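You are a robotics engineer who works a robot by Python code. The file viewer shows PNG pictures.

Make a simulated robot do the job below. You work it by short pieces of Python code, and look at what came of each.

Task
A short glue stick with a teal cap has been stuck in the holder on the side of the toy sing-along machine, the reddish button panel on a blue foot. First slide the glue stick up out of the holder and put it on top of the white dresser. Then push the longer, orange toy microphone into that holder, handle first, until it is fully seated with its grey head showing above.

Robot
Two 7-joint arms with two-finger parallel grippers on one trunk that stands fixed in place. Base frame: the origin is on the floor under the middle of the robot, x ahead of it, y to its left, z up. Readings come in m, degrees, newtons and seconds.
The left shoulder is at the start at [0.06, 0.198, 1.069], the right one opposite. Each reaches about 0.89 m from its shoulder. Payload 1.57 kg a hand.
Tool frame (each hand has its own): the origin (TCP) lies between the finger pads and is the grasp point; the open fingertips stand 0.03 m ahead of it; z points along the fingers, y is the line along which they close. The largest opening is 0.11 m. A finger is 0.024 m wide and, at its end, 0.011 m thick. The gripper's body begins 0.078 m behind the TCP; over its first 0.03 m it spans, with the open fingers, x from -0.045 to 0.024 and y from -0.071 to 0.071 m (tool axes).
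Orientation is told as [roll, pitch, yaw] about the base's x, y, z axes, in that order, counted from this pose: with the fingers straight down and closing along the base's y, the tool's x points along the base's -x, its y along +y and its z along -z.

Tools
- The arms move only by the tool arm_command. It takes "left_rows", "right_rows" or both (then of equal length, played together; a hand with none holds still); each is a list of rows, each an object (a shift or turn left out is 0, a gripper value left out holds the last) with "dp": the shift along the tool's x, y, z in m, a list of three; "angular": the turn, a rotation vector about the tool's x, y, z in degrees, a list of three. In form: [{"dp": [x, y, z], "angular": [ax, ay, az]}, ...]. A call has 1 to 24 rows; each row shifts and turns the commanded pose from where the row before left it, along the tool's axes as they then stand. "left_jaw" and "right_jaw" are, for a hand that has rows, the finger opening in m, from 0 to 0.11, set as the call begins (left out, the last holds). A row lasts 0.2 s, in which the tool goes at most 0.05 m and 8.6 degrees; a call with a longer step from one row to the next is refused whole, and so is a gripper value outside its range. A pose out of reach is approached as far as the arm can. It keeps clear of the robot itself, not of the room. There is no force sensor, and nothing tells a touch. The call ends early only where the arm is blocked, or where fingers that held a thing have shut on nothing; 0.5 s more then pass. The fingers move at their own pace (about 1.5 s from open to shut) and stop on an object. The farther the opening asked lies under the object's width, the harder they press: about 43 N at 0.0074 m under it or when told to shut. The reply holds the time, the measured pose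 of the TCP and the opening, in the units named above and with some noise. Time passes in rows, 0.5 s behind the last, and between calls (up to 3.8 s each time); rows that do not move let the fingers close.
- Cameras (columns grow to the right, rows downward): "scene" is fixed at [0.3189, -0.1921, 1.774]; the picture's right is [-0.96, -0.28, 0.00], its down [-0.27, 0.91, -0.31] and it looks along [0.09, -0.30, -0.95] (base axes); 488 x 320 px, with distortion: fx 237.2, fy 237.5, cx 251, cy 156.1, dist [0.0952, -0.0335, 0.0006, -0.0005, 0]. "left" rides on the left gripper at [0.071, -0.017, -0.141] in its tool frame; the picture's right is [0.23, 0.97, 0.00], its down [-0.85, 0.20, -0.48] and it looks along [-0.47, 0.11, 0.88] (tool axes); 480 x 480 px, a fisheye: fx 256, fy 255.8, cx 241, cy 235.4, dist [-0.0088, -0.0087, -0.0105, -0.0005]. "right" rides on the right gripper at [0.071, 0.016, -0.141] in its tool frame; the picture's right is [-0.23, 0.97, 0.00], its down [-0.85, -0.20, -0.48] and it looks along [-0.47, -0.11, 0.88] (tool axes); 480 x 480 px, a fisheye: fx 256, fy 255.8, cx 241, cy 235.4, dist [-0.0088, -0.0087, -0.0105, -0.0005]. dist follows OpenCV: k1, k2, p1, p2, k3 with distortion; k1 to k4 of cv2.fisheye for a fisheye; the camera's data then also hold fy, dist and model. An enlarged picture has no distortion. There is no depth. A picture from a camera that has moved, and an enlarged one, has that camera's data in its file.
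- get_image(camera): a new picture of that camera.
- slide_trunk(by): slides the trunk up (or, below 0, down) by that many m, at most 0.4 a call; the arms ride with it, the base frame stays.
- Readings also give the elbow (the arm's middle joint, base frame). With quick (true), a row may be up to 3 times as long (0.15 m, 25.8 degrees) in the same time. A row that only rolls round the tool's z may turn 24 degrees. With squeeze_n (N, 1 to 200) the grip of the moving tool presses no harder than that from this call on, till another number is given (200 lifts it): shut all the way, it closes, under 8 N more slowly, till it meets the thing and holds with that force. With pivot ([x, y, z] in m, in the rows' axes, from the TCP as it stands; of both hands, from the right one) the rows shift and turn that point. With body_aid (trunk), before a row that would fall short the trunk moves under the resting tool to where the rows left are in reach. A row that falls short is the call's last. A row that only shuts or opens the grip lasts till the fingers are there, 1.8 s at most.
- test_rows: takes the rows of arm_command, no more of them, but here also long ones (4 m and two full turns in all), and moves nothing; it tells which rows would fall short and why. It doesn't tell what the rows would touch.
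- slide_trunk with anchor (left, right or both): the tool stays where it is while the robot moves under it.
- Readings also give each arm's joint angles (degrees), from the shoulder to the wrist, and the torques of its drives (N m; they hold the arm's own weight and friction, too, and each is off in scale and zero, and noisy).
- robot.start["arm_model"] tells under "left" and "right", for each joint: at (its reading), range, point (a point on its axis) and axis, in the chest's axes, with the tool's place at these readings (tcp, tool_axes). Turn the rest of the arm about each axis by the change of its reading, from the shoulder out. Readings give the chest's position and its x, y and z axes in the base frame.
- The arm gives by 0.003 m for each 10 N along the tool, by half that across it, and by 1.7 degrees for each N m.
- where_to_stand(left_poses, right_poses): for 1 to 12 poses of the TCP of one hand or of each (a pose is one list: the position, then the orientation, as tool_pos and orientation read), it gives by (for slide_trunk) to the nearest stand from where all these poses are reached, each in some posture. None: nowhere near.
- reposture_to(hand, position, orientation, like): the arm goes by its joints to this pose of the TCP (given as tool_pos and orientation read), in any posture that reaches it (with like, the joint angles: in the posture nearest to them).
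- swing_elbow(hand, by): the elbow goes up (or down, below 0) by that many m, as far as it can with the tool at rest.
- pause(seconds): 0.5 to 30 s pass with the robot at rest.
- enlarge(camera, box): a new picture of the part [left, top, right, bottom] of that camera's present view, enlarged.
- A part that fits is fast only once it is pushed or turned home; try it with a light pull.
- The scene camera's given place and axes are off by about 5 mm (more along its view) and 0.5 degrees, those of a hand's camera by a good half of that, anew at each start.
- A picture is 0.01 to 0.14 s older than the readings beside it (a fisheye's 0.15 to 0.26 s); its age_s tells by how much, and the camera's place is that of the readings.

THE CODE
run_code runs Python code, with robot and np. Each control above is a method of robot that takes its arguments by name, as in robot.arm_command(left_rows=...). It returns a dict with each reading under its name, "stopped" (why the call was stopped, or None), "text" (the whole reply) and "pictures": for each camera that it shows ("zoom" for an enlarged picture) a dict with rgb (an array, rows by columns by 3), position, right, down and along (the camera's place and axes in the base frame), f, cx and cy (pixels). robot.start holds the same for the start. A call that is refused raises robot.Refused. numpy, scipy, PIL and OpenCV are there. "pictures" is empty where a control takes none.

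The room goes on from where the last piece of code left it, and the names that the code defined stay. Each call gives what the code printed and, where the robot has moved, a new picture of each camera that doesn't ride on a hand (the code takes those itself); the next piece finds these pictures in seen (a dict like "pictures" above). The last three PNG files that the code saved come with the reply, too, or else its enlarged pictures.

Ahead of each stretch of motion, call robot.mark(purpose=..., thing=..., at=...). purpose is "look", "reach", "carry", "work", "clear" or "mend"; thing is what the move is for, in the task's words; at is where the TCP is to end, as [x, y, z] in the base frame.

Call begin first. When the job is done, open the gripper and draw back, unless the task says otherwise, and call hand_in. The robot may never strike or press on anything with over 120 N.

Request:
begin()

```text
The code runs in /workdir/runs/start0.
t: 0.0
left_tool_pos: [0.4609, -0.0306, 1.0613]
left_orientation: [0.0, 0.0, 0.0]
left_opening: 0.1099
left_joint angles: [-52.2, 30.0, -21.5, 86.5, -6.5, 76.2, 34.5]
left_joint torques: [-4.58, -10.86, 0.58, -6.52, -0.07, 0.02, -0.06]
left_elbow: [0.1814, 0.156, 1.3474]
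right_tool_pos: [0.3183, -0.3363, 1.0839]
right_orientation: [0.1, 0.1, -0.1]
right_opening: 0.1099
right_joint angles: [49.2, -25.3, 29.2, 119.0, -6.8, 75.9, -20.4]
right_joint torques: [-0.84, -4.77, 0.51, -7.44, 0.09, -0.04, 0.15]
right_elbow: [0.0054, -0.2098, 1.3734]
trunk travel left (down, up): [-0.517, 0.073]
chest position: [0.0008, -0.0007, 1.0684]
chest axes: [[1.0, 0.0, -0.001], [0.0, 1.0, 0.0007], [0.001, -0.0007, 1.0]]
at 0 s; pictures: scene
```

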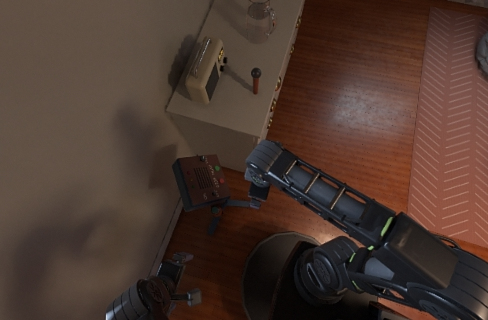

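```python
import json
from PIL import Image
print({k:v for k,v in robot.start.items() if k not in('pictures','text')})
def save(p,name,scale=1):
    im=Image.fromarray(np.asarray(p['rgb']).astype(np.uint8))
    if scale!=1: im=im.resize((int(im.width*scale),int(im.height*scale)),Image.LANCZOS)
    im.save(name)
def info(p): return {k:v for k,v in p.items() if k!='rgb'}
S=robot.get_image(camera='scene')['pictures']['scene']
print(info(S)); save(S,'scene.png',3)
L=robot.get_image(camera='left')['pictures']['left']; save(L,'l.png',2); print(info(L))
R=robot.get_image(camera='right')['pictures']['right']; save(R,'r.png',2); print(info(R))
```

```text
{'stopped': None, 't': 0.0, 'left_tool_pos': [0.4609, -0.0306, 1.0613], 'left_orientation': [0.0, 0.0, 0.0], 'left_opening': 0.1099, 'left_joint angles': [-52.2, 30.0, -21.5, 86.5, -6.5, 76.2, 34.5], 'left_joint torques': [-4.58, -10.86, 0.58, -6.52, -0.07, 0.02, -0.06], 'left_elbow': [0.1814, 0.156, 1.3474], 'right_tool_pos': [0.3183, -0.3363, 1.0839], 'right_orientation': [0.1, 0.1, -0.1], 'right_opening': 0.1099, 'right_joint angles': [49.2, -25.3, 29.2, 119.0, -6.8, 75.9, -20.4], 'right_joint torques': [-0.84, -4.77, 0.51, -7.44, 0.09, -0.04, 0.15], 'right_elbow': [0.0054, -0.2098, 1.3734], 'trunk travel left (down, up)': [-0.517, 0.073], 'chest position': [0.0008, -0.0007, 1.0684], 'chest axes': [[1.0, 0.0, -0.001], [0.0, 1.0, 0.0007], [0.001, -0.0007, 1.0]], 'arm_model': {'left': {'at': [-52.23, 29.99, -21.52, 86.49, -6.47, 76.23, 34.51], 'range': [[-129.0, 129.0], [-84.0, 118.0], [-147.0, 147.0], [2.0, 147.0], [-164.0, 164.0], [-81.0, 81.0], [-172.0, 172.0]], 'point': [[0.0591, 0.1441, -0.1504], [0.059, 0.1992, 0.0002], [0.0872, 0.1924, 0.0879], [0.1812, 0.1568, 0.282], [0.2764, 0.0964, 0.2916], [0.4588, -0.029, 0.2379],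 [0.459, -0.0291, 0.1679]], 'axis': [[-0.0009, 0.3436, 0.9391], [0.7907, 0.5751, -0.2096], [-0.3052, 0.0735, -0.9495], [0.541, 0.8339, -0.1093], [-0.801, 0.5504, 0.2356], [0.5664, 0.8241, 0.0002], [-0.0022, 0.0012, 1.0]], 'slides': [False, False, False, False, False, False, False], 'tcp': [0.4593, -0.0293, -0.0051], 'tool_axes': [[-1.0, -0.0002, -0.0022], [-0.0002, 1.0, -0.0012], [0.0022, -0.0012, -1.0]]}, 'right': {'at': [49.24, -25.28, 29.19, 118.99, -6.77, 75.94, -20.43], 'range': [[-129.0, 129.0], [-84.0, 118.0], [-147.0, 147.0], [2.0, 147.0], [-164.0, 164.0], [-81.0, 81.0], [-172.0, 172.0]], 'point': [[0.0591, -0.1428, -0.1502], [0.059, -0.1976, 0.0004], [0.0331, -0.1982, 0.0892], [0.0047, -0.2134, 0.3054], [0.1088, -0.2567, 0.3142], [0.316, -0.3339, 0.2591], [0.316, -0.3339, 0.1891]], 'axis': [[0.0009, 0.3422, -0.9396], [0.7573, 0.6134, 0.2242], [-0.2798, -0.0055, 0.9601], [0.3733, 0.9207, 0.114], [0.9093, -0.3387, -0.2418], [0.349, 0.9371, -0.0003], [0.0009, -0.0007, -1.0]], 'slides': [False, False, False, False, False, False, False], 'tcp': [0.3162, -0.334, 0.0161], 'tool_axes': [[-1.0, 0.0, -0.0009], [0.0, 1.0, -0.0007], [0.0009, -0.0007, -1.0]]}}}
{'position': array([ 0.3189, -0.1921,  1.774 ]), 'right': array([-0.9597, -0.281 ,  0.    ]), 'down': array([-0.2673,  0.9131, -0.308 ]), 'along': array([ 0.0865, -0.2956, -0.9514]), 'f': 237.2, 'cx': 251.0, 'cy': 156.1, 'fy': 237.5, 'dist': array([ 0.0952, -0.0335,  0.0006, -0.0005,  0.    ]), 'model': 'radial', 'age_s': 0.044}
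{'position': array([ 0.3904, -0.0458,  1.2013]), 'right': array([-2.267e-01,  9.740e-01,  8.000e-04]), 'down': array([0.855 , 0.1986, 0.4791]), 'along': array([ 0.4666,  0.1093, -0.8778]), 'f': 256.0, 'cx': 241.0, 'cy': 235.4, 'fy': 255.8, 'dist': array([-0.0088, -0.0087, -0.0105, -0.0005]), 'model': 'fisheye', 'age_s': 0.229}
{'position': array([ 0.2476, -0.3192,  1.2231]), 'right': array([ 2.274e-01,  9.738e-01, -5.000e-04]), 'down': array([ 0.8554, -0.1995,  0.478 ]), 'along': array([ 0.4653, -0.1091, -0.8784]), 'f': 256.0, 'cx': 241.0, 'cy': 235.4, 'fy': 255.8, 'dist': array([-0.0088, -0.0087, -0.0105, -0.0005]), 'model': 'fisheye', 'age_s': 0.159}
at 0 s; pictures: scene.png, l.png, r.png
```

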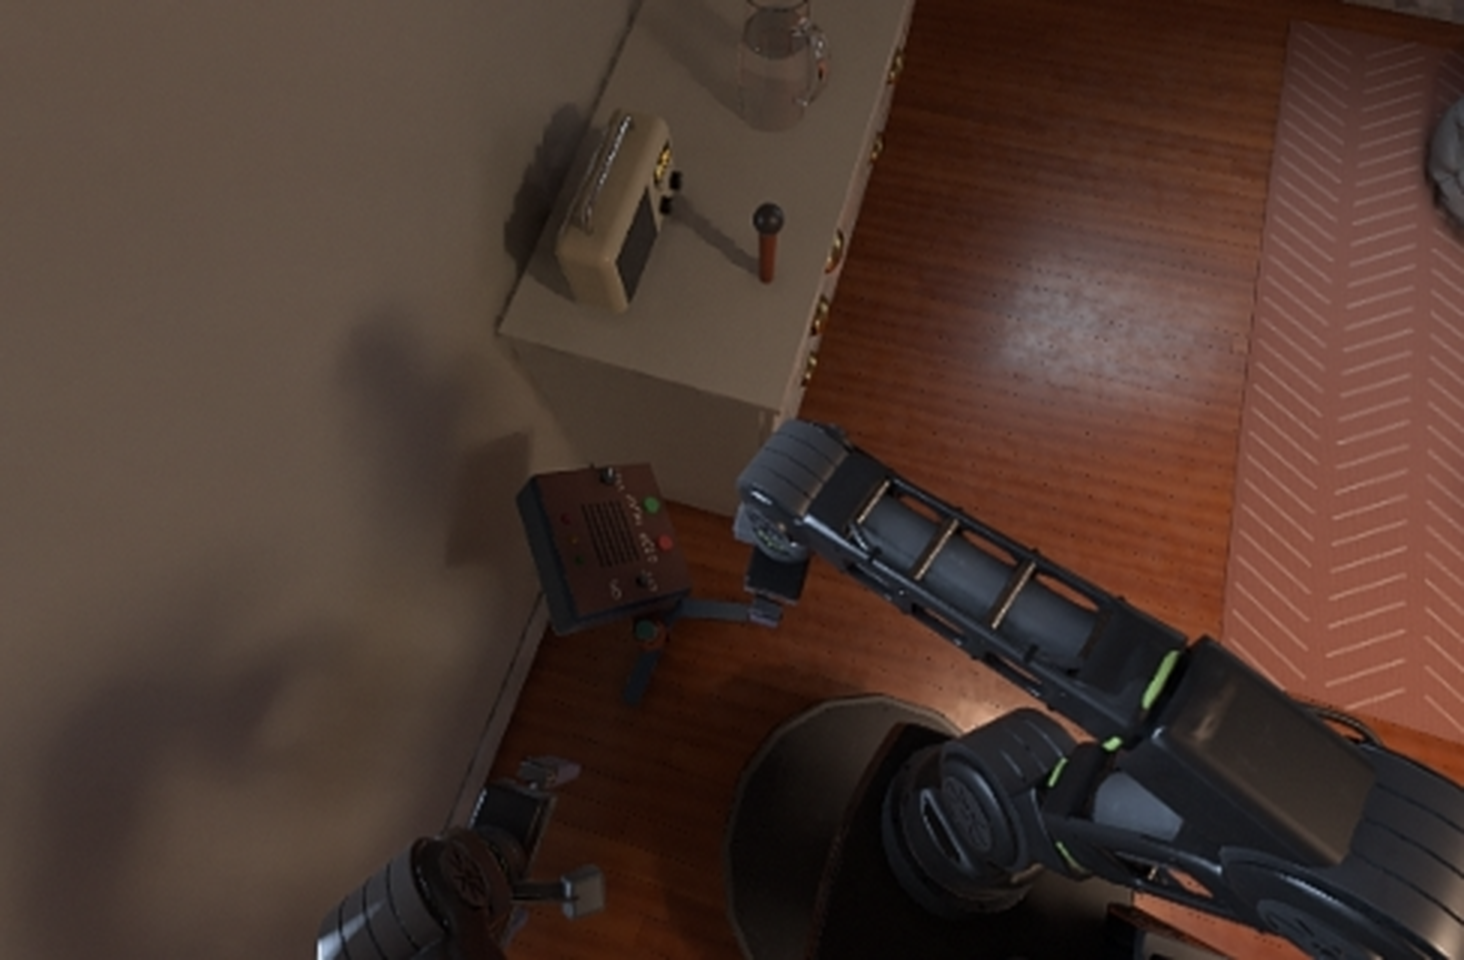

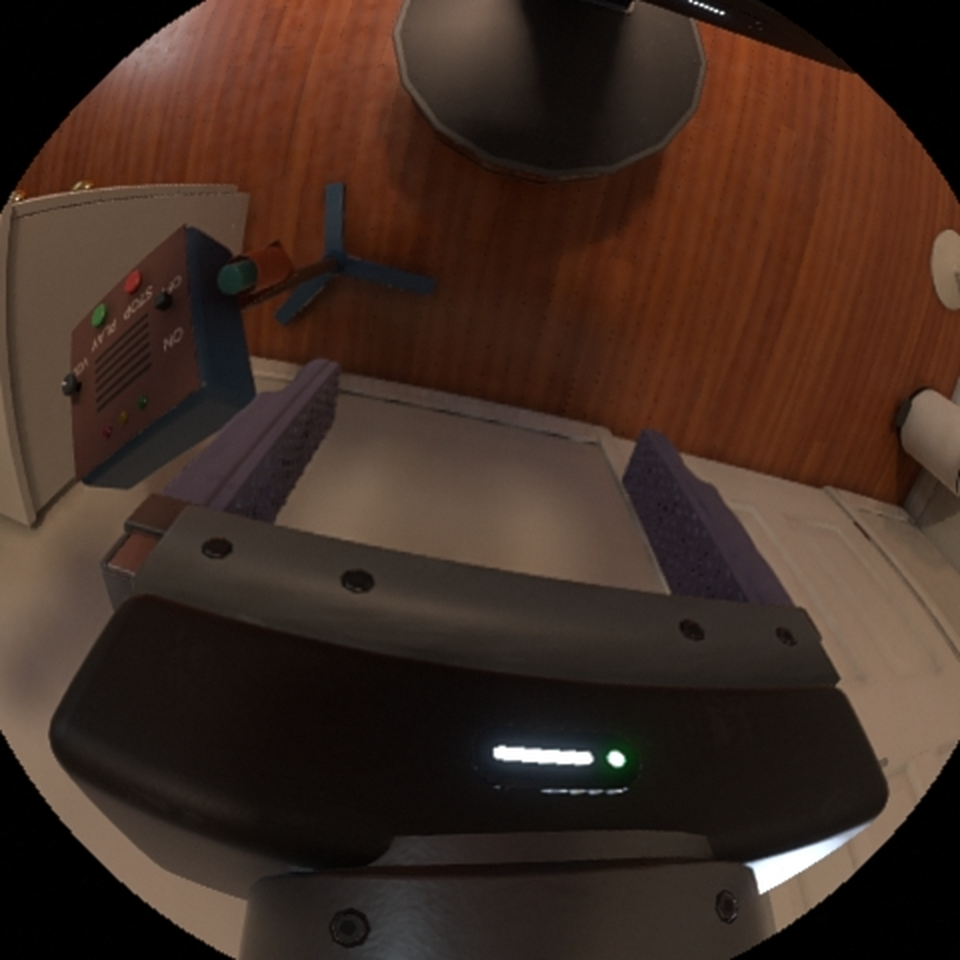

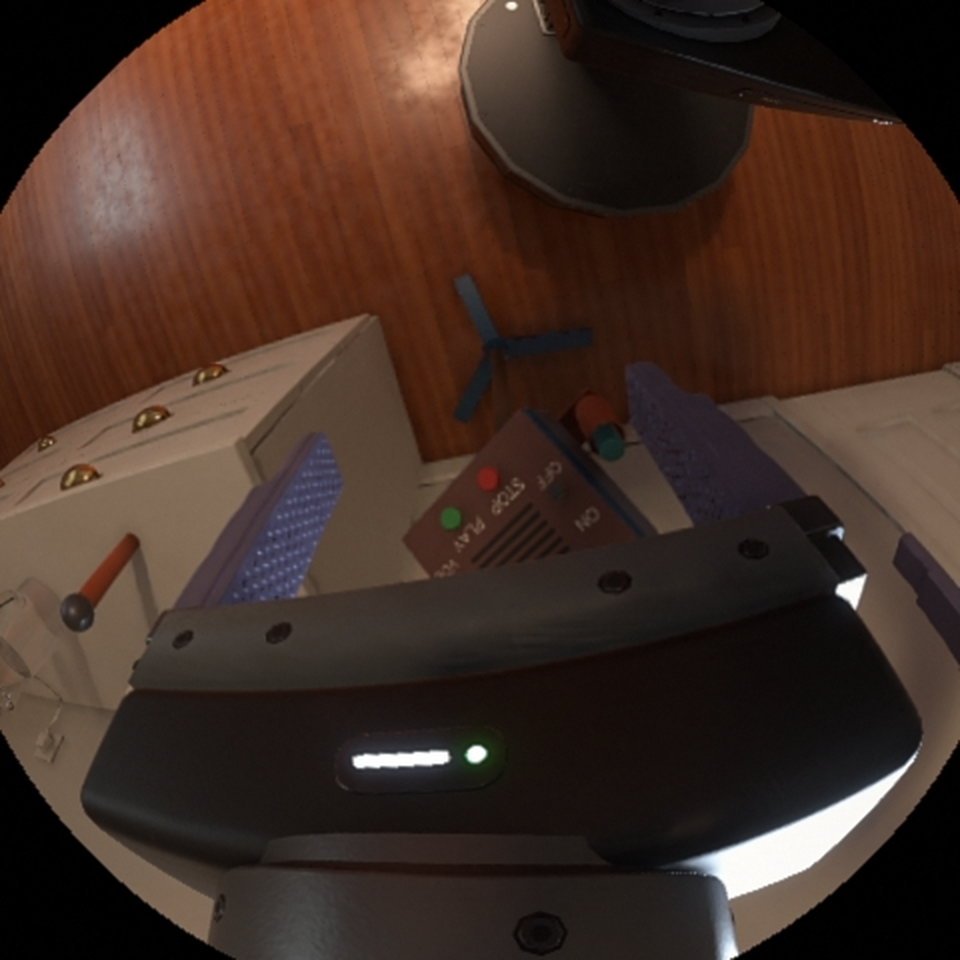

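```python
def enl(cam,box,name=None,gain=1.0):
    p=robot.enlarge(camera=cam,box=box)['pictures']['zoom']
    if name:
        a=np.asarray(p['rgb']).astype(float)/255
        a=np.clip(a*gain,0,1)**0.8
        im=Image.fromarray((a*255).astype(np.uint8)); 
        im.save(name)
    return p
zs=enl('scene',[185,180,245,240],'zs.png',2);print(info(zs),zs['rgb'].shape)
zl=enl('left',[85,100,165,180],'zl.png',2);print(info(zl),zl['rgb'].shape)
zr=enl('right',[260,175,340,255],'zr.png',2);print(info(zr),zr['rgb'].shape)
```

```text
{'position': array([ 0.3189, -0.1921,  1.774 ]), 'right': array([-0.9597, -0.281 ,  0.    ]), 'down': array([-0.2673,  0.9131, -0.308 ]), 'along': array([ 0.0865, -0.2956, -0.9514]), 'f': 1287.8, 'cx': 437.5, 'cy': -128.4, 'age_s': 0.044} (321, 488, 3)
{'position': array([ 0.3904, -0.0458,  1.2013]), 'right': array([-2.267e-01,  9.740e-01,  8.000e-04]), 'down': array([0.855 , 0.1986, 0.4791]), 'along': array([ 0.4666,  0.1093, -0.8778]), 'f': 971.7, 'cx': 782.2, 'cy': 690.0, 'age_s': 0.229} (480, 480, 3)
{'position': array([ 0.2476, -0.3192,  1.2231]), 'right': array([ 2.274e-01,  9.738e-01, -5.000e-04]), 'down': array([ 0.8554, -0.1995,  0.478 ]), 'along': array([ 0.4653, -0.1091, -0.8784]), 'f': 1403.6, 'cx': -104.7, 'cy': 361.4, 'age_s': 0.159} (480, 480, 3)
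at 0 s; pictures: zs.png, zl.png, zr.png
```

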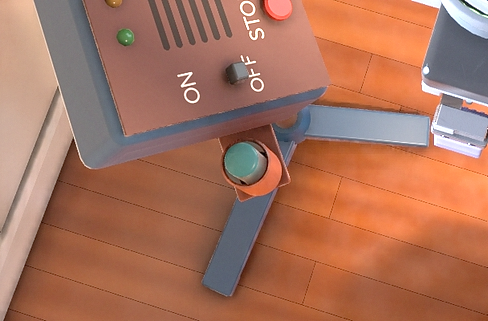

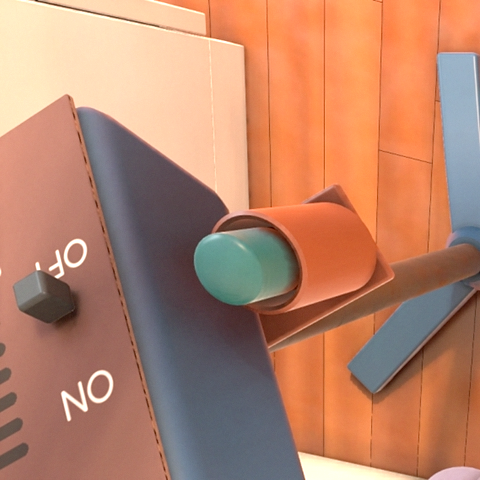

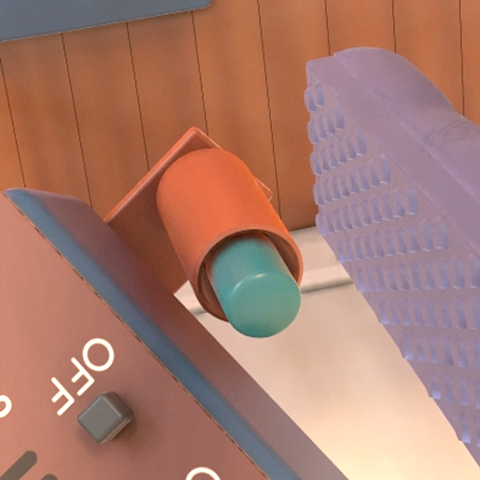

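```python
import cv2
from scipy.spatial.transform import Rotation as Rot
def ray(p,u,v):
    fy=p.get('fy',p['f'])
    if p.get('dist') is not None:
        K=np.array([[p['f'],0,p['cx']],[0,fy,p['cy']],[0,0,1.]])
        pt=np.array([[[u,v]]],float)
        if p['model']=='fisheye': x,y=cv2.fisheye.undistortPoints(pt,K,np.array(p['dist'],float))[0,0]
        else: x,y=cv2.undistortPoints(pt,K,np.array(p['dist'],float))[0,0]
    else: x=(u-p['cx'])/p['f'];y=(v-p['cy'])/fy
    d=x*np.array(p['right'])+y*np.array(p['down'])+np.array(p['along'])
    return np.array(p['position']),d/np.linalg.norm(d)
def proj(p,X):
    X=np.atleast_2d(X)-np.array(p['position'])
    c=np.stack([X@np.array(p['right']),X@np.array(p['down']),X@np.array(p['along'])],1)
    fy=p.get('fy',p['f'])
    if p.get('dist') is not None:
        K=np.array([[p['f'],0,p['cx']],[0,fy,p['cy']],[0,0,1.]])
        if p['model']=='fisheye': return cv2.fisheye.projectPoints(c[None],np.zeros(3),np.zeros(3),K,np.array(p['dist'],float))[0][0]
        return cv2.projectPoints(c,np.zeros(3),np.zeros(3),K,np.array(p['dist'],float))[0][:,0]
    return np.stack([c[:,0]/c[:,2]*p['f']+p['cx'],c[:,1]/c[:,2]*fy+p['cy']],1)
def tri(obs):
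    A=np.zeros((3,3));b=np.zeros(3);rs=[ray(*o) for o in obs]
    for o,d in rs:
        M=np.eye(3)-np.outer(d,d);A+=M;b+=M@o
    X=np.linalg.solve(A,b)
    return X.round(4),[round(float(np.linalg.norm(np.cross(X-o,d))),4) for o,d in rs]
def onz(p,u,v,z):
    o,d=ray(p,u,v);return (o+d*(z-o[2])/d[2]).round(4)
def show(p,name,scale=2,gain=1.6,pts=None):
    a=np.asarray(p['rgb']).astype(float)/255
    a=(np.clip(a*gain,0,1)**0.8*255).astype(np.uint8)
    a=cv2.resize(a,None,fx=scale,fy=scale,interpolation=cv2.INTER_CUBIC)
    if pts is not None:
        for P,col in pts:
            for u,v in proj(p,P):
                if abs(u)<5000 and abs(v)<5000: cv2.circle(a,(int(round((u+.5)*scale-.5)),int(round((v+.5)*scale-.5))),1,col,-1)
    Image.fromarray(a).save(name)
def enl(cam,box,name=None,gain=1.6,scale=2):
    p=robot.enlarge(camera=cam,box=[int(b) for b in box])['pictures']['zoom']
    if name: show(p,name,scale,gain)
    return p
show(zs,'zs.png',3);show(zl,'zl.png');show(zr,'zr.png')
print(tri([(zs,241,158),(zl,226,268),(zr,266,306)]))
```

```text
(array([ 0.4796, -0.2431,  0.7986]), [0.0062, 0.0058, 0.0024])
at 0 s; pictures: zs.png, zl.png, zr.png
```

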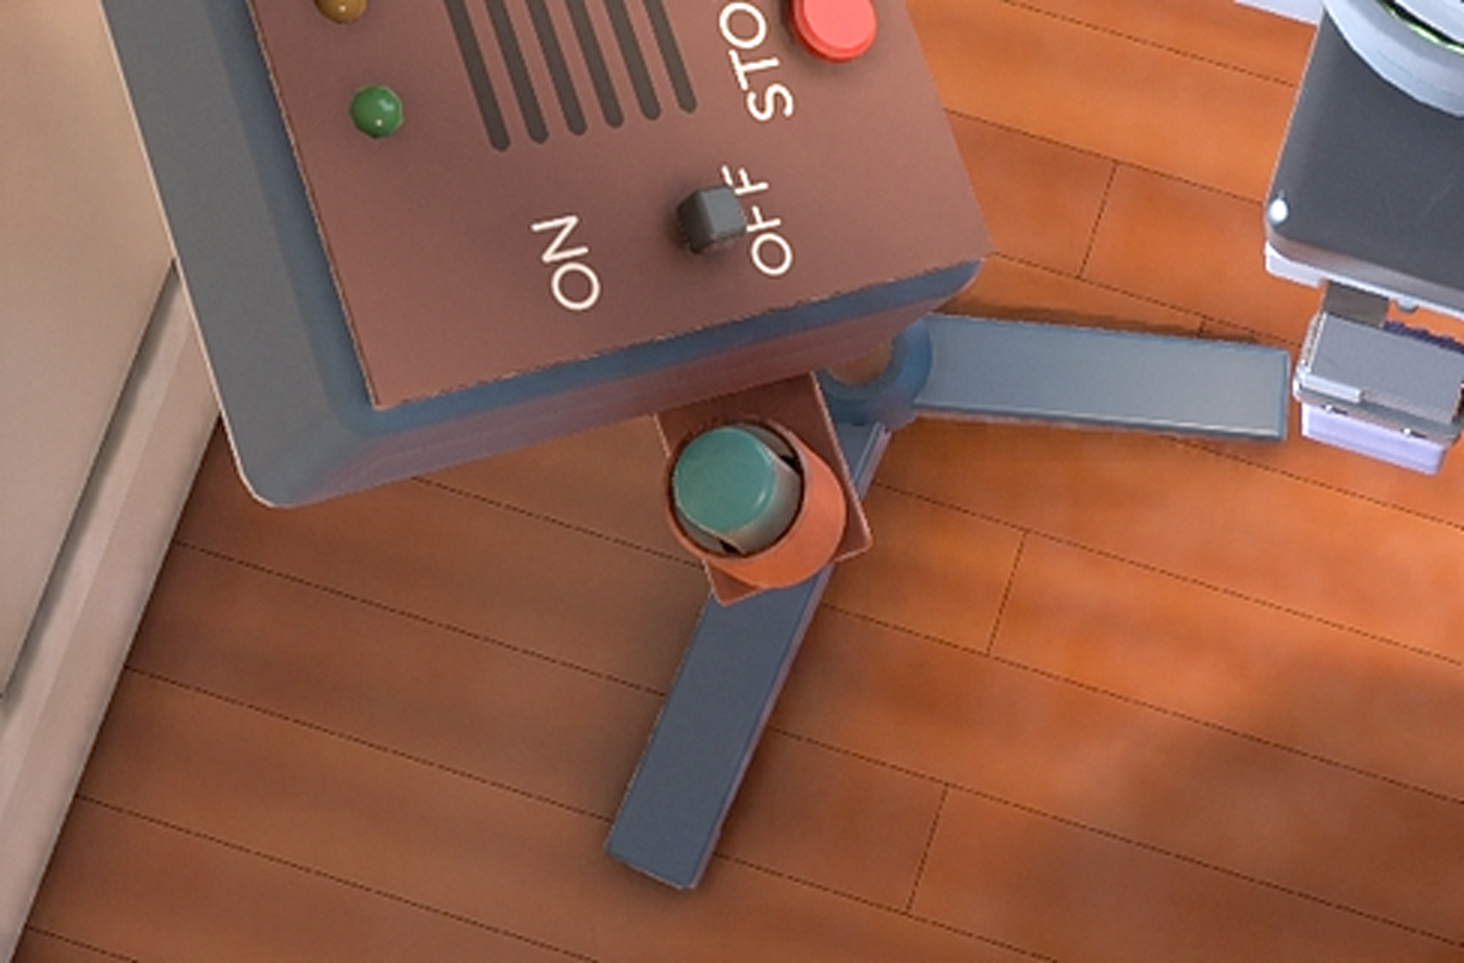

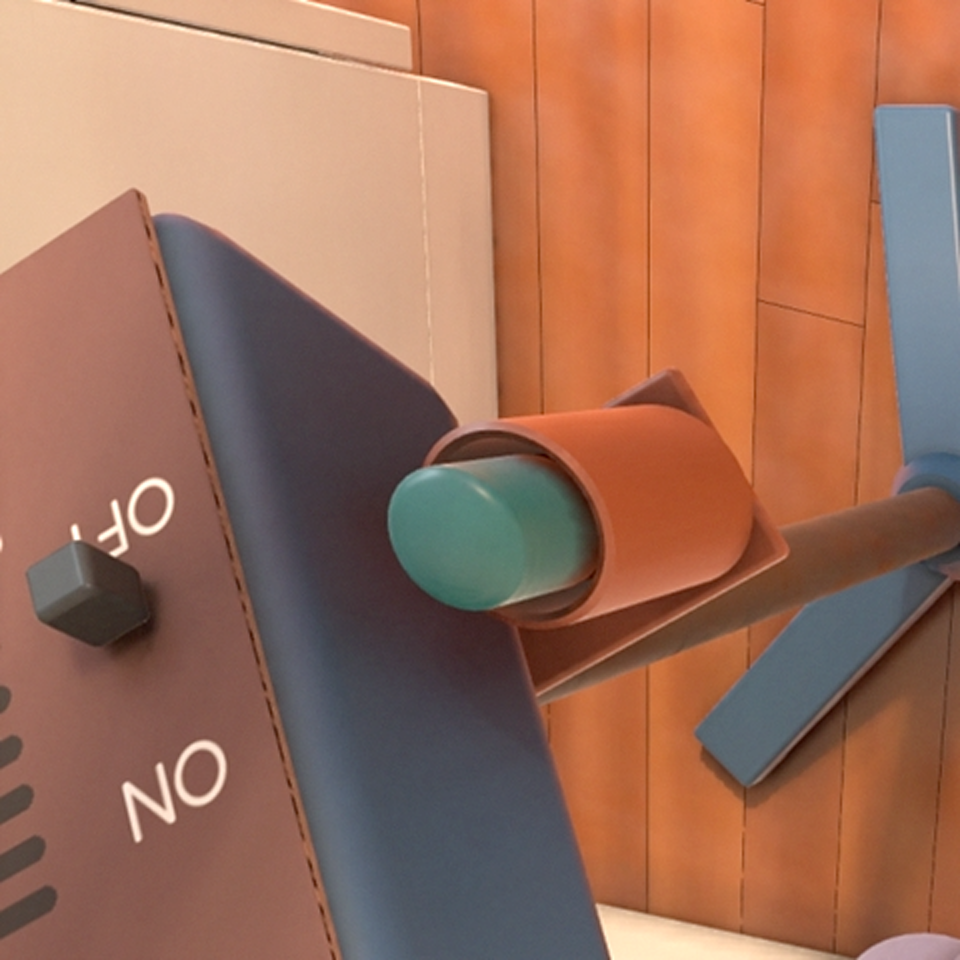

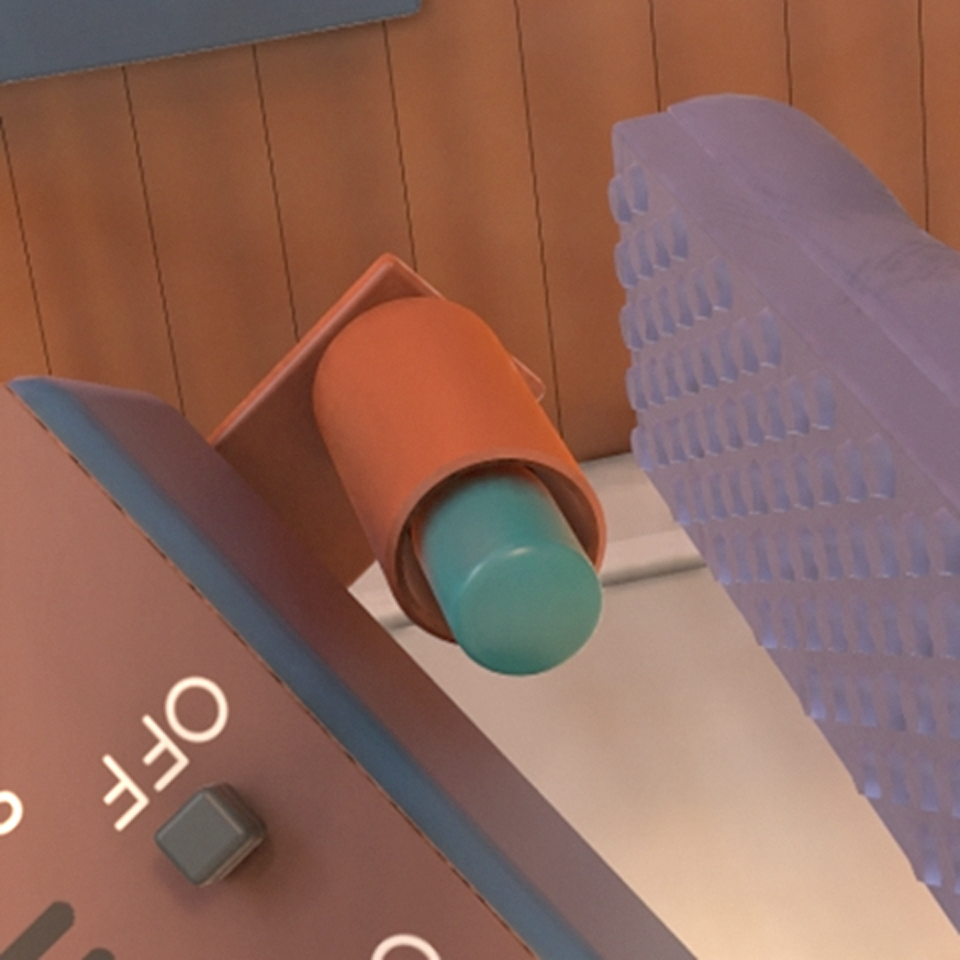

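```python
ms=enl('scene',[226,55,286,105],'ms.png',scale=3)
mr=enl('right',[15,250,85,330],'mr.png')
ds=enl('scene',[150,0,320,160],'ds.png',scale=3)
for p in (ms,mr,ds):print(info(p))
```

```text
{'position': array([ 0.3189, -0.1921,  1.774 ]), 'right': array([-0.9597, -0.281 ,  0.    ]), 'down': array([-0.2673,  0.9131, -0.308 ]), 'along': array([ 0.0865, -0.2956, -0.9514]), 'f': 1563.5, 'cx': 211.2, 'cy': 655.7, 'age_s': 0.044}
{'position': array([ 0.2476, -0.3192,  1.2231]), 'right': array([ 2.274e-01,  9.738e-01, -5.000e-04]), 'down': array([ 0.8554, -0.1995,  0.478 ]), 'along': array([ 0.4653, -0.1091, -0.8784]), 'f': 705.0, 'cx': 975.9, 'cy': 12.1, 'age_s': 0.159}
{'position': array([ 0.3189, -0.1921,  1.774 ]), 'right': array([-0.9597, -0.281 ,  0.    ]), 'down': array([-0.2673,  0.9131, -0.308 ]), 'along': array([ 0.0865, -0.2956, -0.9514]), 'f': 491.7, 'cx': 275.8, 'cy': 312.8, 'age_s': 0.044}
at 0 s; pictures: ms.png, mr.png, ds.png
```

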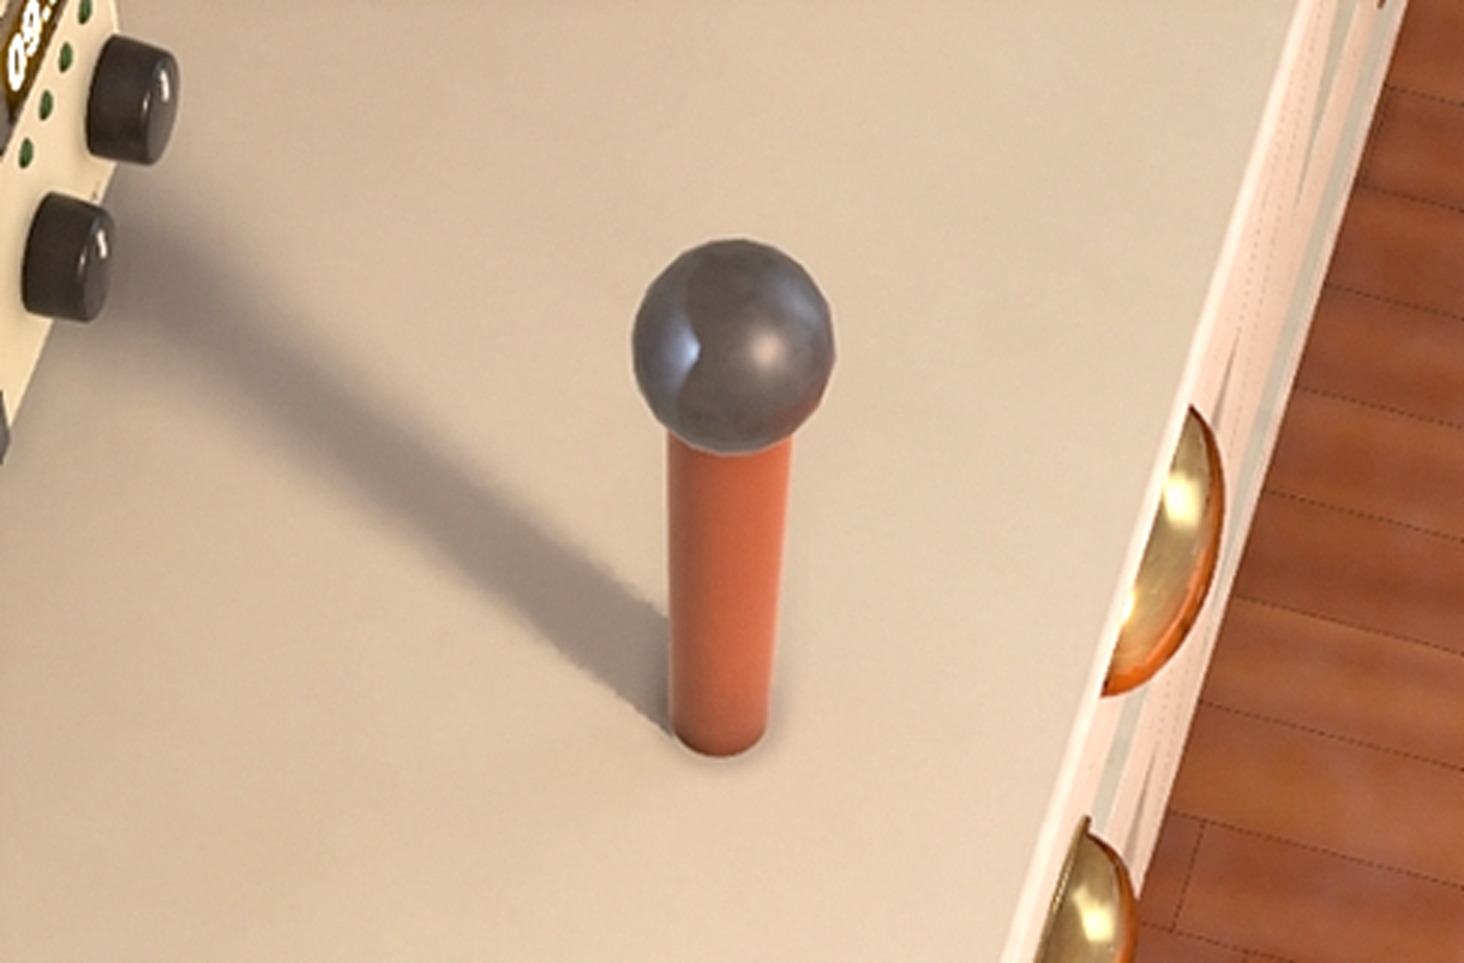

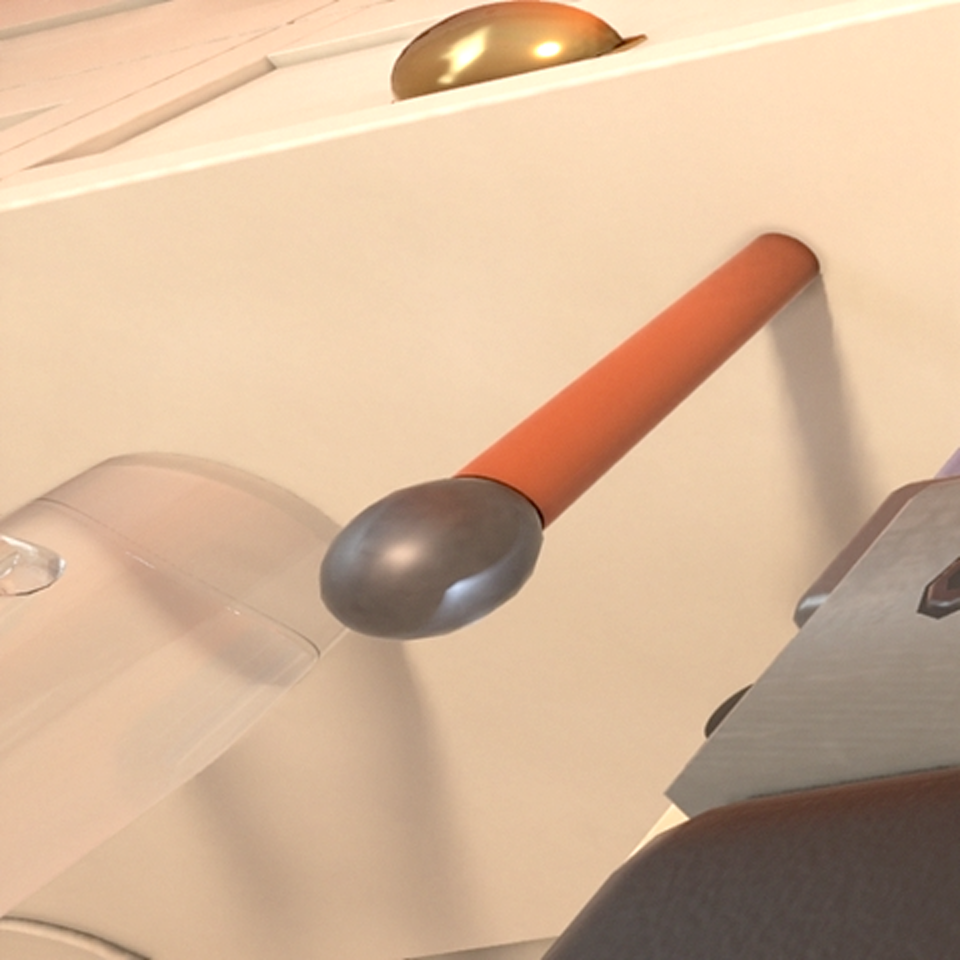

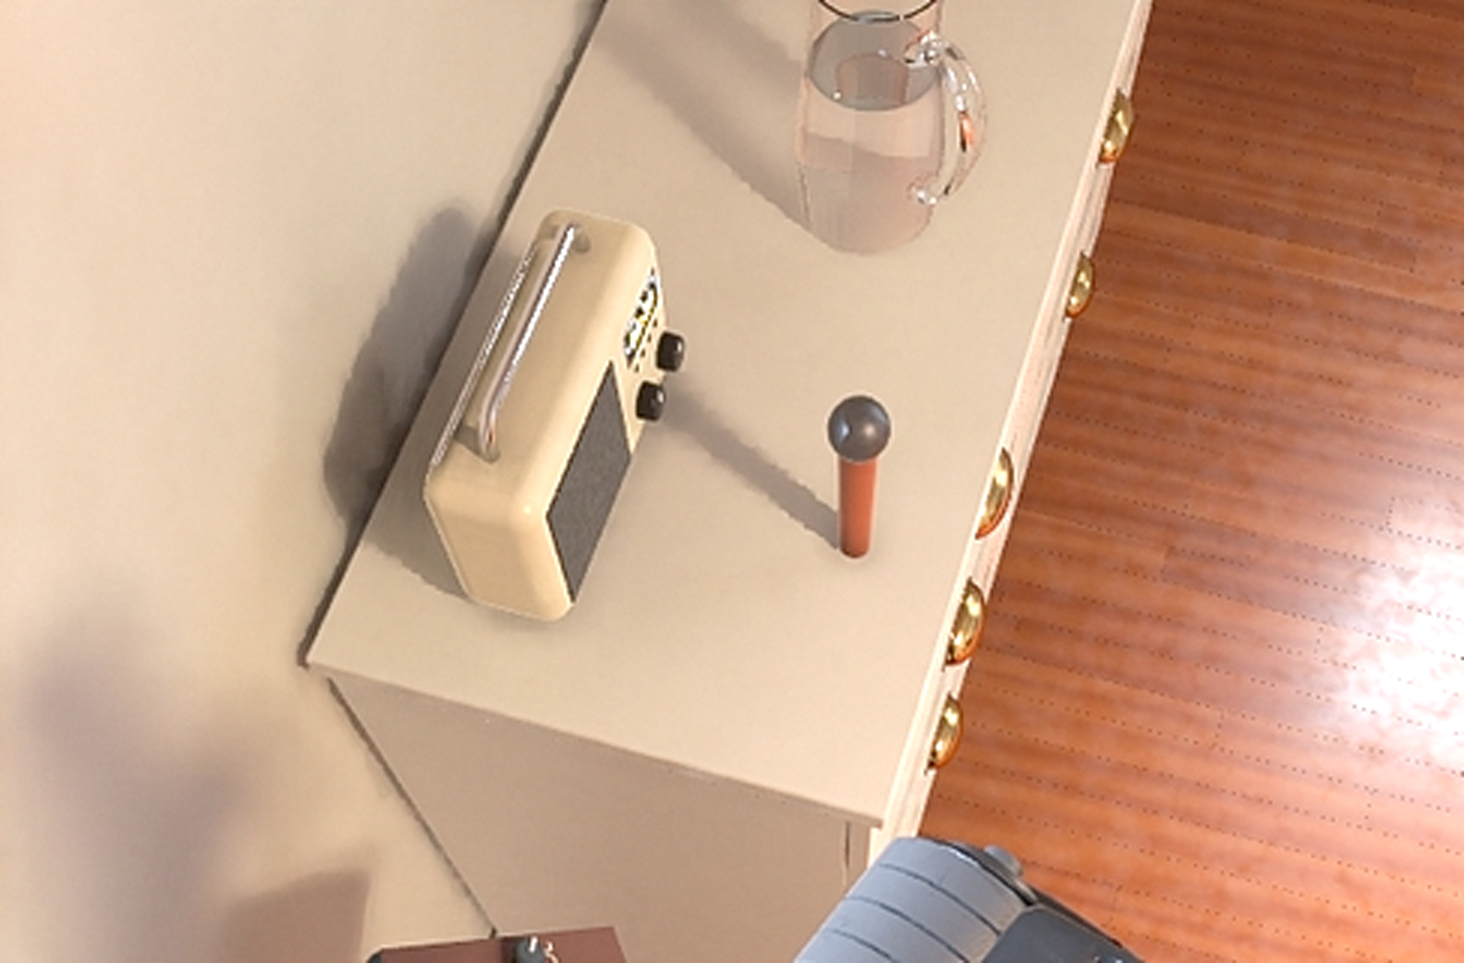

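```python
ps=enl('scene',[160,145,260,240],'ps.png',scale=3)
pl=enl('left',[20,90,175,250],'pl.png')
pr=enl('right',[190,130,335,295],'pr.png')
```

```text
at 0 s; pictures: ps.png, pl.png, pr.png
```

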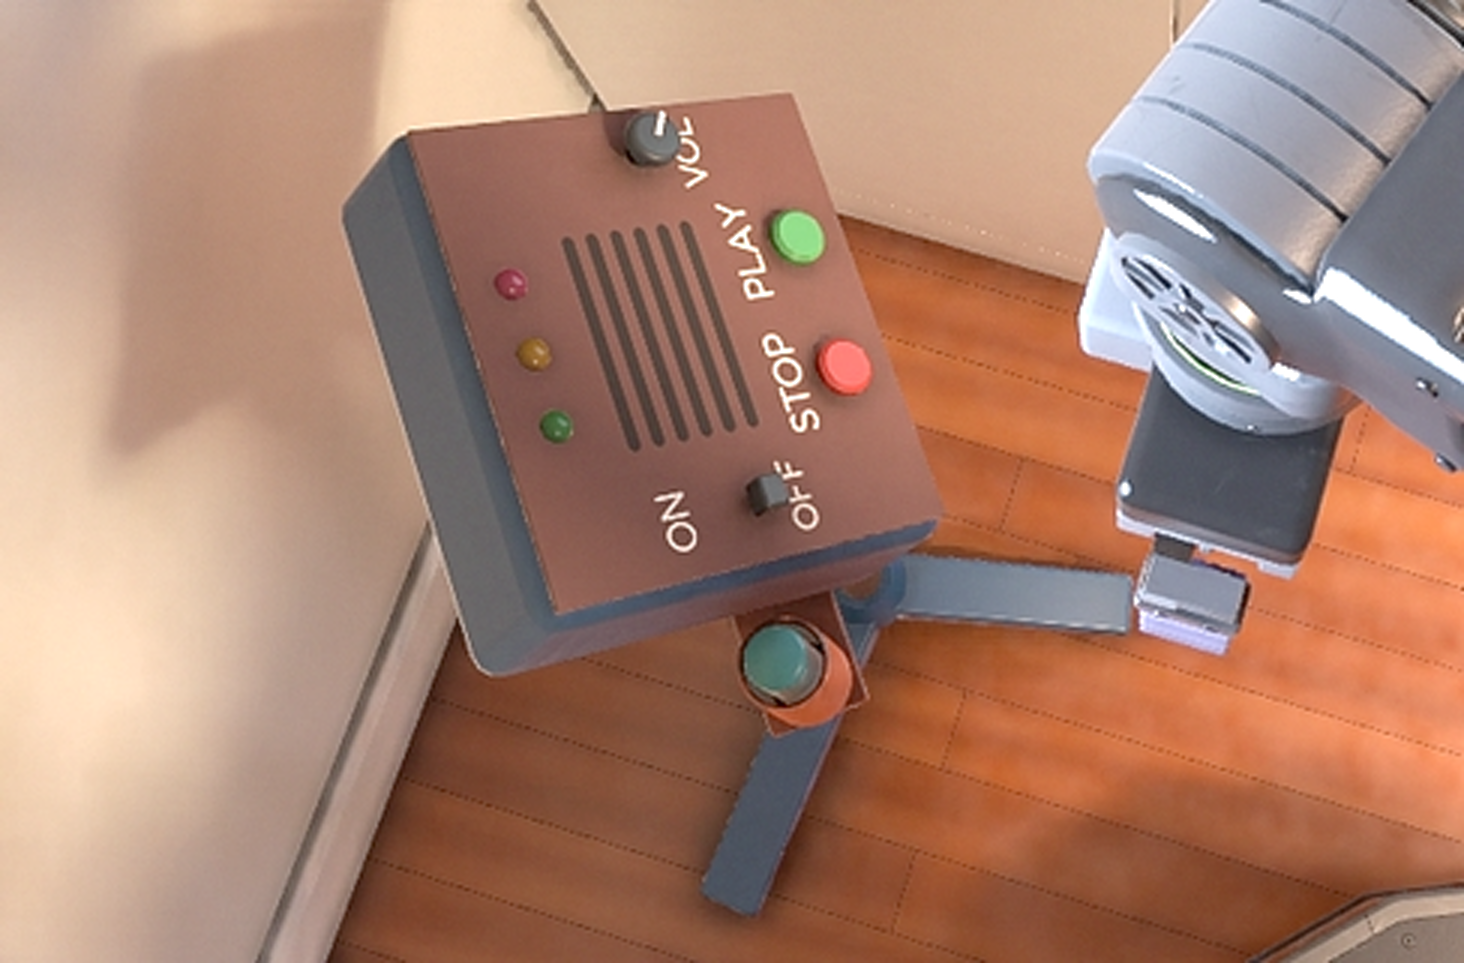

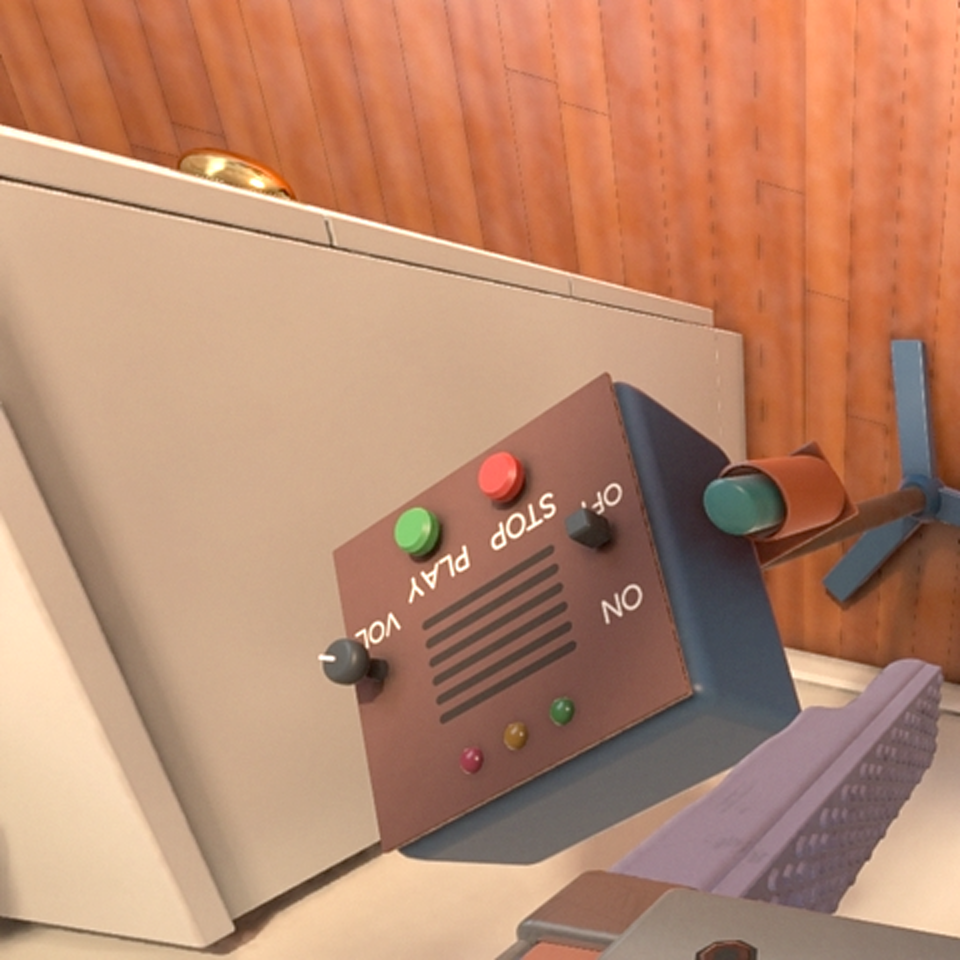

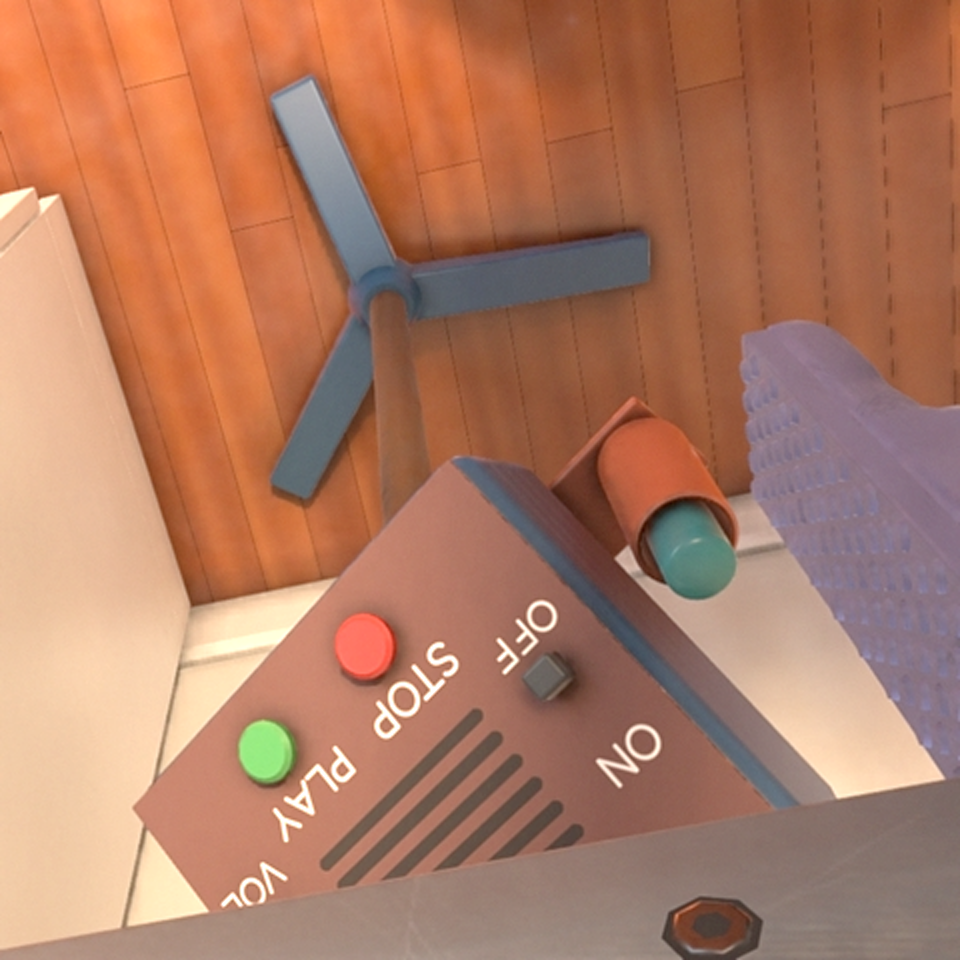

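```python
from scipy.optimize import least_squares
def D(p,cam,u,v,s): return (p,cam,(u+.5)/s-.5,(v+.5)/s-.5)
def s_(p,u,v):return D(p,'scene',u,v,3)
def l_(p,u,v):return D(p,'left',u,v,2)
def r_(p,u,v):return D(p,'right',u,v,2)
OBS={
'A':[s_(zs,992,253),l_(zl,135,189),r_(pr,452,458)],
'B':[s_(ps,792,94),l_(pl,333,551),r_(pr,134,808)],
'C':[s_(zs,377,406),l_(pl,692,694)],
'D':[s_(ps,410,132),l_(pl,383,851)],
'ON':[s_(zs,576,286),l_(zl,200,772),r_(pr,643,742)],
'OFF':[s_(zs,772,255),l_(zl,151,505),r_(zr,197,709)],
'STOP':[s_(ps,784,372),l_(pl,513,528),r_(pr,407,700)],
'red':[s_(ps,845,366),l_(pl,497,473),r_(pr,362,648)],
'green':[s_(ps,799,235),l_(pl,413,529),r_(pr,264,752)],
'pc1':[s_(zs,871,545),l_(zl,673,370),r_(zr,387,258)],
'pc2':[s_(zs,724,601),l_(zl,785,551),r_(zr,543,388)],
'f1a':[s_(zs,1287,351),l_(zl,877,107),r_(pr,272,98)],
'f1b':[s_(zs,1284,438),l_(zl,950,107),r_(pr,311,78)],
'f2a':[s_(zs,609,850),r_(pr,648,278)],
'f2b':[s_(zs,692,887),r_(pr,647,234)],
'f3a':[l_(zl,697,734),r_(pr,272,485)],
'f3b':[l_(zl,748,785),r_(pr,306,499)],
'cap':[s_(zs,722,479),l_(zl,452,537),r_(zr,531,613)],
'head':[s_(ms,733,346),r_(mr,434,557)],
'dback':[s_(ds,306,660),l_(pl,203,947)],
}
CAL={c:np.zeros(6) for c in('scene','left','right')}
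def cor(p,cam,cal=None):
    c=(cal or CAL)[cam]
    M=np.stack([p['right'],p['down'],p['along']],1)
    M2=M@Rot.from_rotvec(c[3:]).as_matrix()
    q=dict(p);q['position']=np.array(p['position'])+M@c[:3];q['right'],q['down'],q['along']=M2.T
    return q
def BA(OBS,verbose=True,extra=None):
    global CAL,PTS
    names=list(OBS)
    X0=np.array([tri([(cor(o[0],o[1]),o[2],o[3]) for o in OBS[n]])[0] for n in names])
    loc={n:[ (np.stack([o[0]['right'],o[0]['down'],o[0]['along']],1).T@ray(o[0],o[2],o[3])[1]) for o in OBS[n]] for n in names}
    sig={'scene':np.r_[.004,.004,.007,[np.radians(.4)]*3],'left':np.r_[.002,.002,.003,[np.radians(.22)]*3]};sig['right']=sig['left']
    def res(x):
        cal={c:x[6*i:6*i+6] for i,c in enumerate(CAL)}
        X=x[18:].reshape(-1,3);r=[cal[c]/sig[c] for c in cal]
        for n,P in zip(names,X):
            for o,dl in zip(OBS[n],loc[n]):
                q=cor(o[0],o[1],cal);M=np.stack([q['right'],q['down'],q['along']],1)
                v=P-q['position'];dist=np.linalg.norm(v);v=v/dist
                r.append(np.cross(M@dl,v)/np.hypot(0.0007,0.0003/dist))
        if extra: r.append(extra(dict(zip(names,X)),cal))
        return np.concatenate(r)
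    s=least_squares(res,np.r_[np.concatenate([CAL[c] for c in CAL]),X0.ravel()],loss='soft_l1',f_scale=2,x_scale=0.01)
    CAL={c:s.x[6*i:6*i+6] for i,c in enumerate(CAL)}
    PTS=dict(zip(names,s.x[18:].reshape(-1,3)))
    if verbose:
        for c in CAL: print(c,(CAL[c][:3]*1000).round(1),np.degrees(CAL[c][3:]).round(2))
        for n in names: print(n,PTS[n].round(4),tri([(cor(o[0],o[1]),o[2],o[3]) for o in OBS[n]])[1])
BA(OBS)
dr=enl('right',[90,185,160,255],'dr.png');dl=enl('left',[0,85,50,135],'dl.png',gain=1)
ds2=enl('scene',[235,115,285,150],'ds2.png',scale=3)
```

```text
scene [ 6.5  0.4 -8.7] [ 0.26  0.24 -0.22]
left [-1.8  0.4  1.4] [-0.08 -0.2   0.16]
right [ 1.7 -0.2  0.4] [ 0.26  0.25 -0.18]
A [ 0.432 -0.32   0.763] [0.0006, 0.0003, 0.0008]
B [ 0.5547 -0.4781  0.7631] [0.0001, 0.0001, 0.0001]
C [ 0.5472 -0.2324  0.8672] [0.0002, 0.0002]
D [ 0.6677 -0.3905  0.8699] [0.0, 0.0]
ON [ 0.519  -0.2749  0.8351] [0.0001, 0.0001, 0.0001]
OFF [ 0.4814 -0.2993  0.802 ] [0.0001, 0.0001, 0.0003]
STOP [ 0.51   -0.3539  0.7952] [0.0005, 0.0007, 0.001]
red [ 0.4886 -0.3658  0.785 ] [0.0007, 0.0008, 0.0007]
green [ 0.5259 -0.4134  0.7847] [0.0001, 0.0002, 0.0001]
pc1 [ 0.4478 -0.2436  0.701 ] [0.0005, 0.0002, 0.0004]
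pc2 [ 0.4809 -0.2172  0.7022] [0.0005, 0.0004, 0.0003]
f1a [ 0.379  -0.4099  0.0228] [0.0004, 0.0001, 0.0005]
f1b [ 0.3707 -0.3739  0.022 ] [0.0011, 0.0005, 0.0007]
f2a [ 0.6007 -0.1206  0.0152] [0.0005, 0.0005]
f2b [ 0.5612 -0.1169  0.0172] [0.0, 0.0]
f3a [ 0.7149 -0.4957  0.0222] [0.0007, 0.0007]
f3b [ 0.7401 -0.4687  0.0137] [0.0003, 0.0003]
cap [ 0.4741 -0.2429  0.8054] [0.0003, 0.0005, 0.0001]
head [ 0.4693 -0.8148  0.9378] [0.0001, 0.0001]
dback [ 0.8352 -0.6022  0.7981] [0.0002, 0.0002]
at 0 s; pictures: dr.png, dl.png, ds2.png
```

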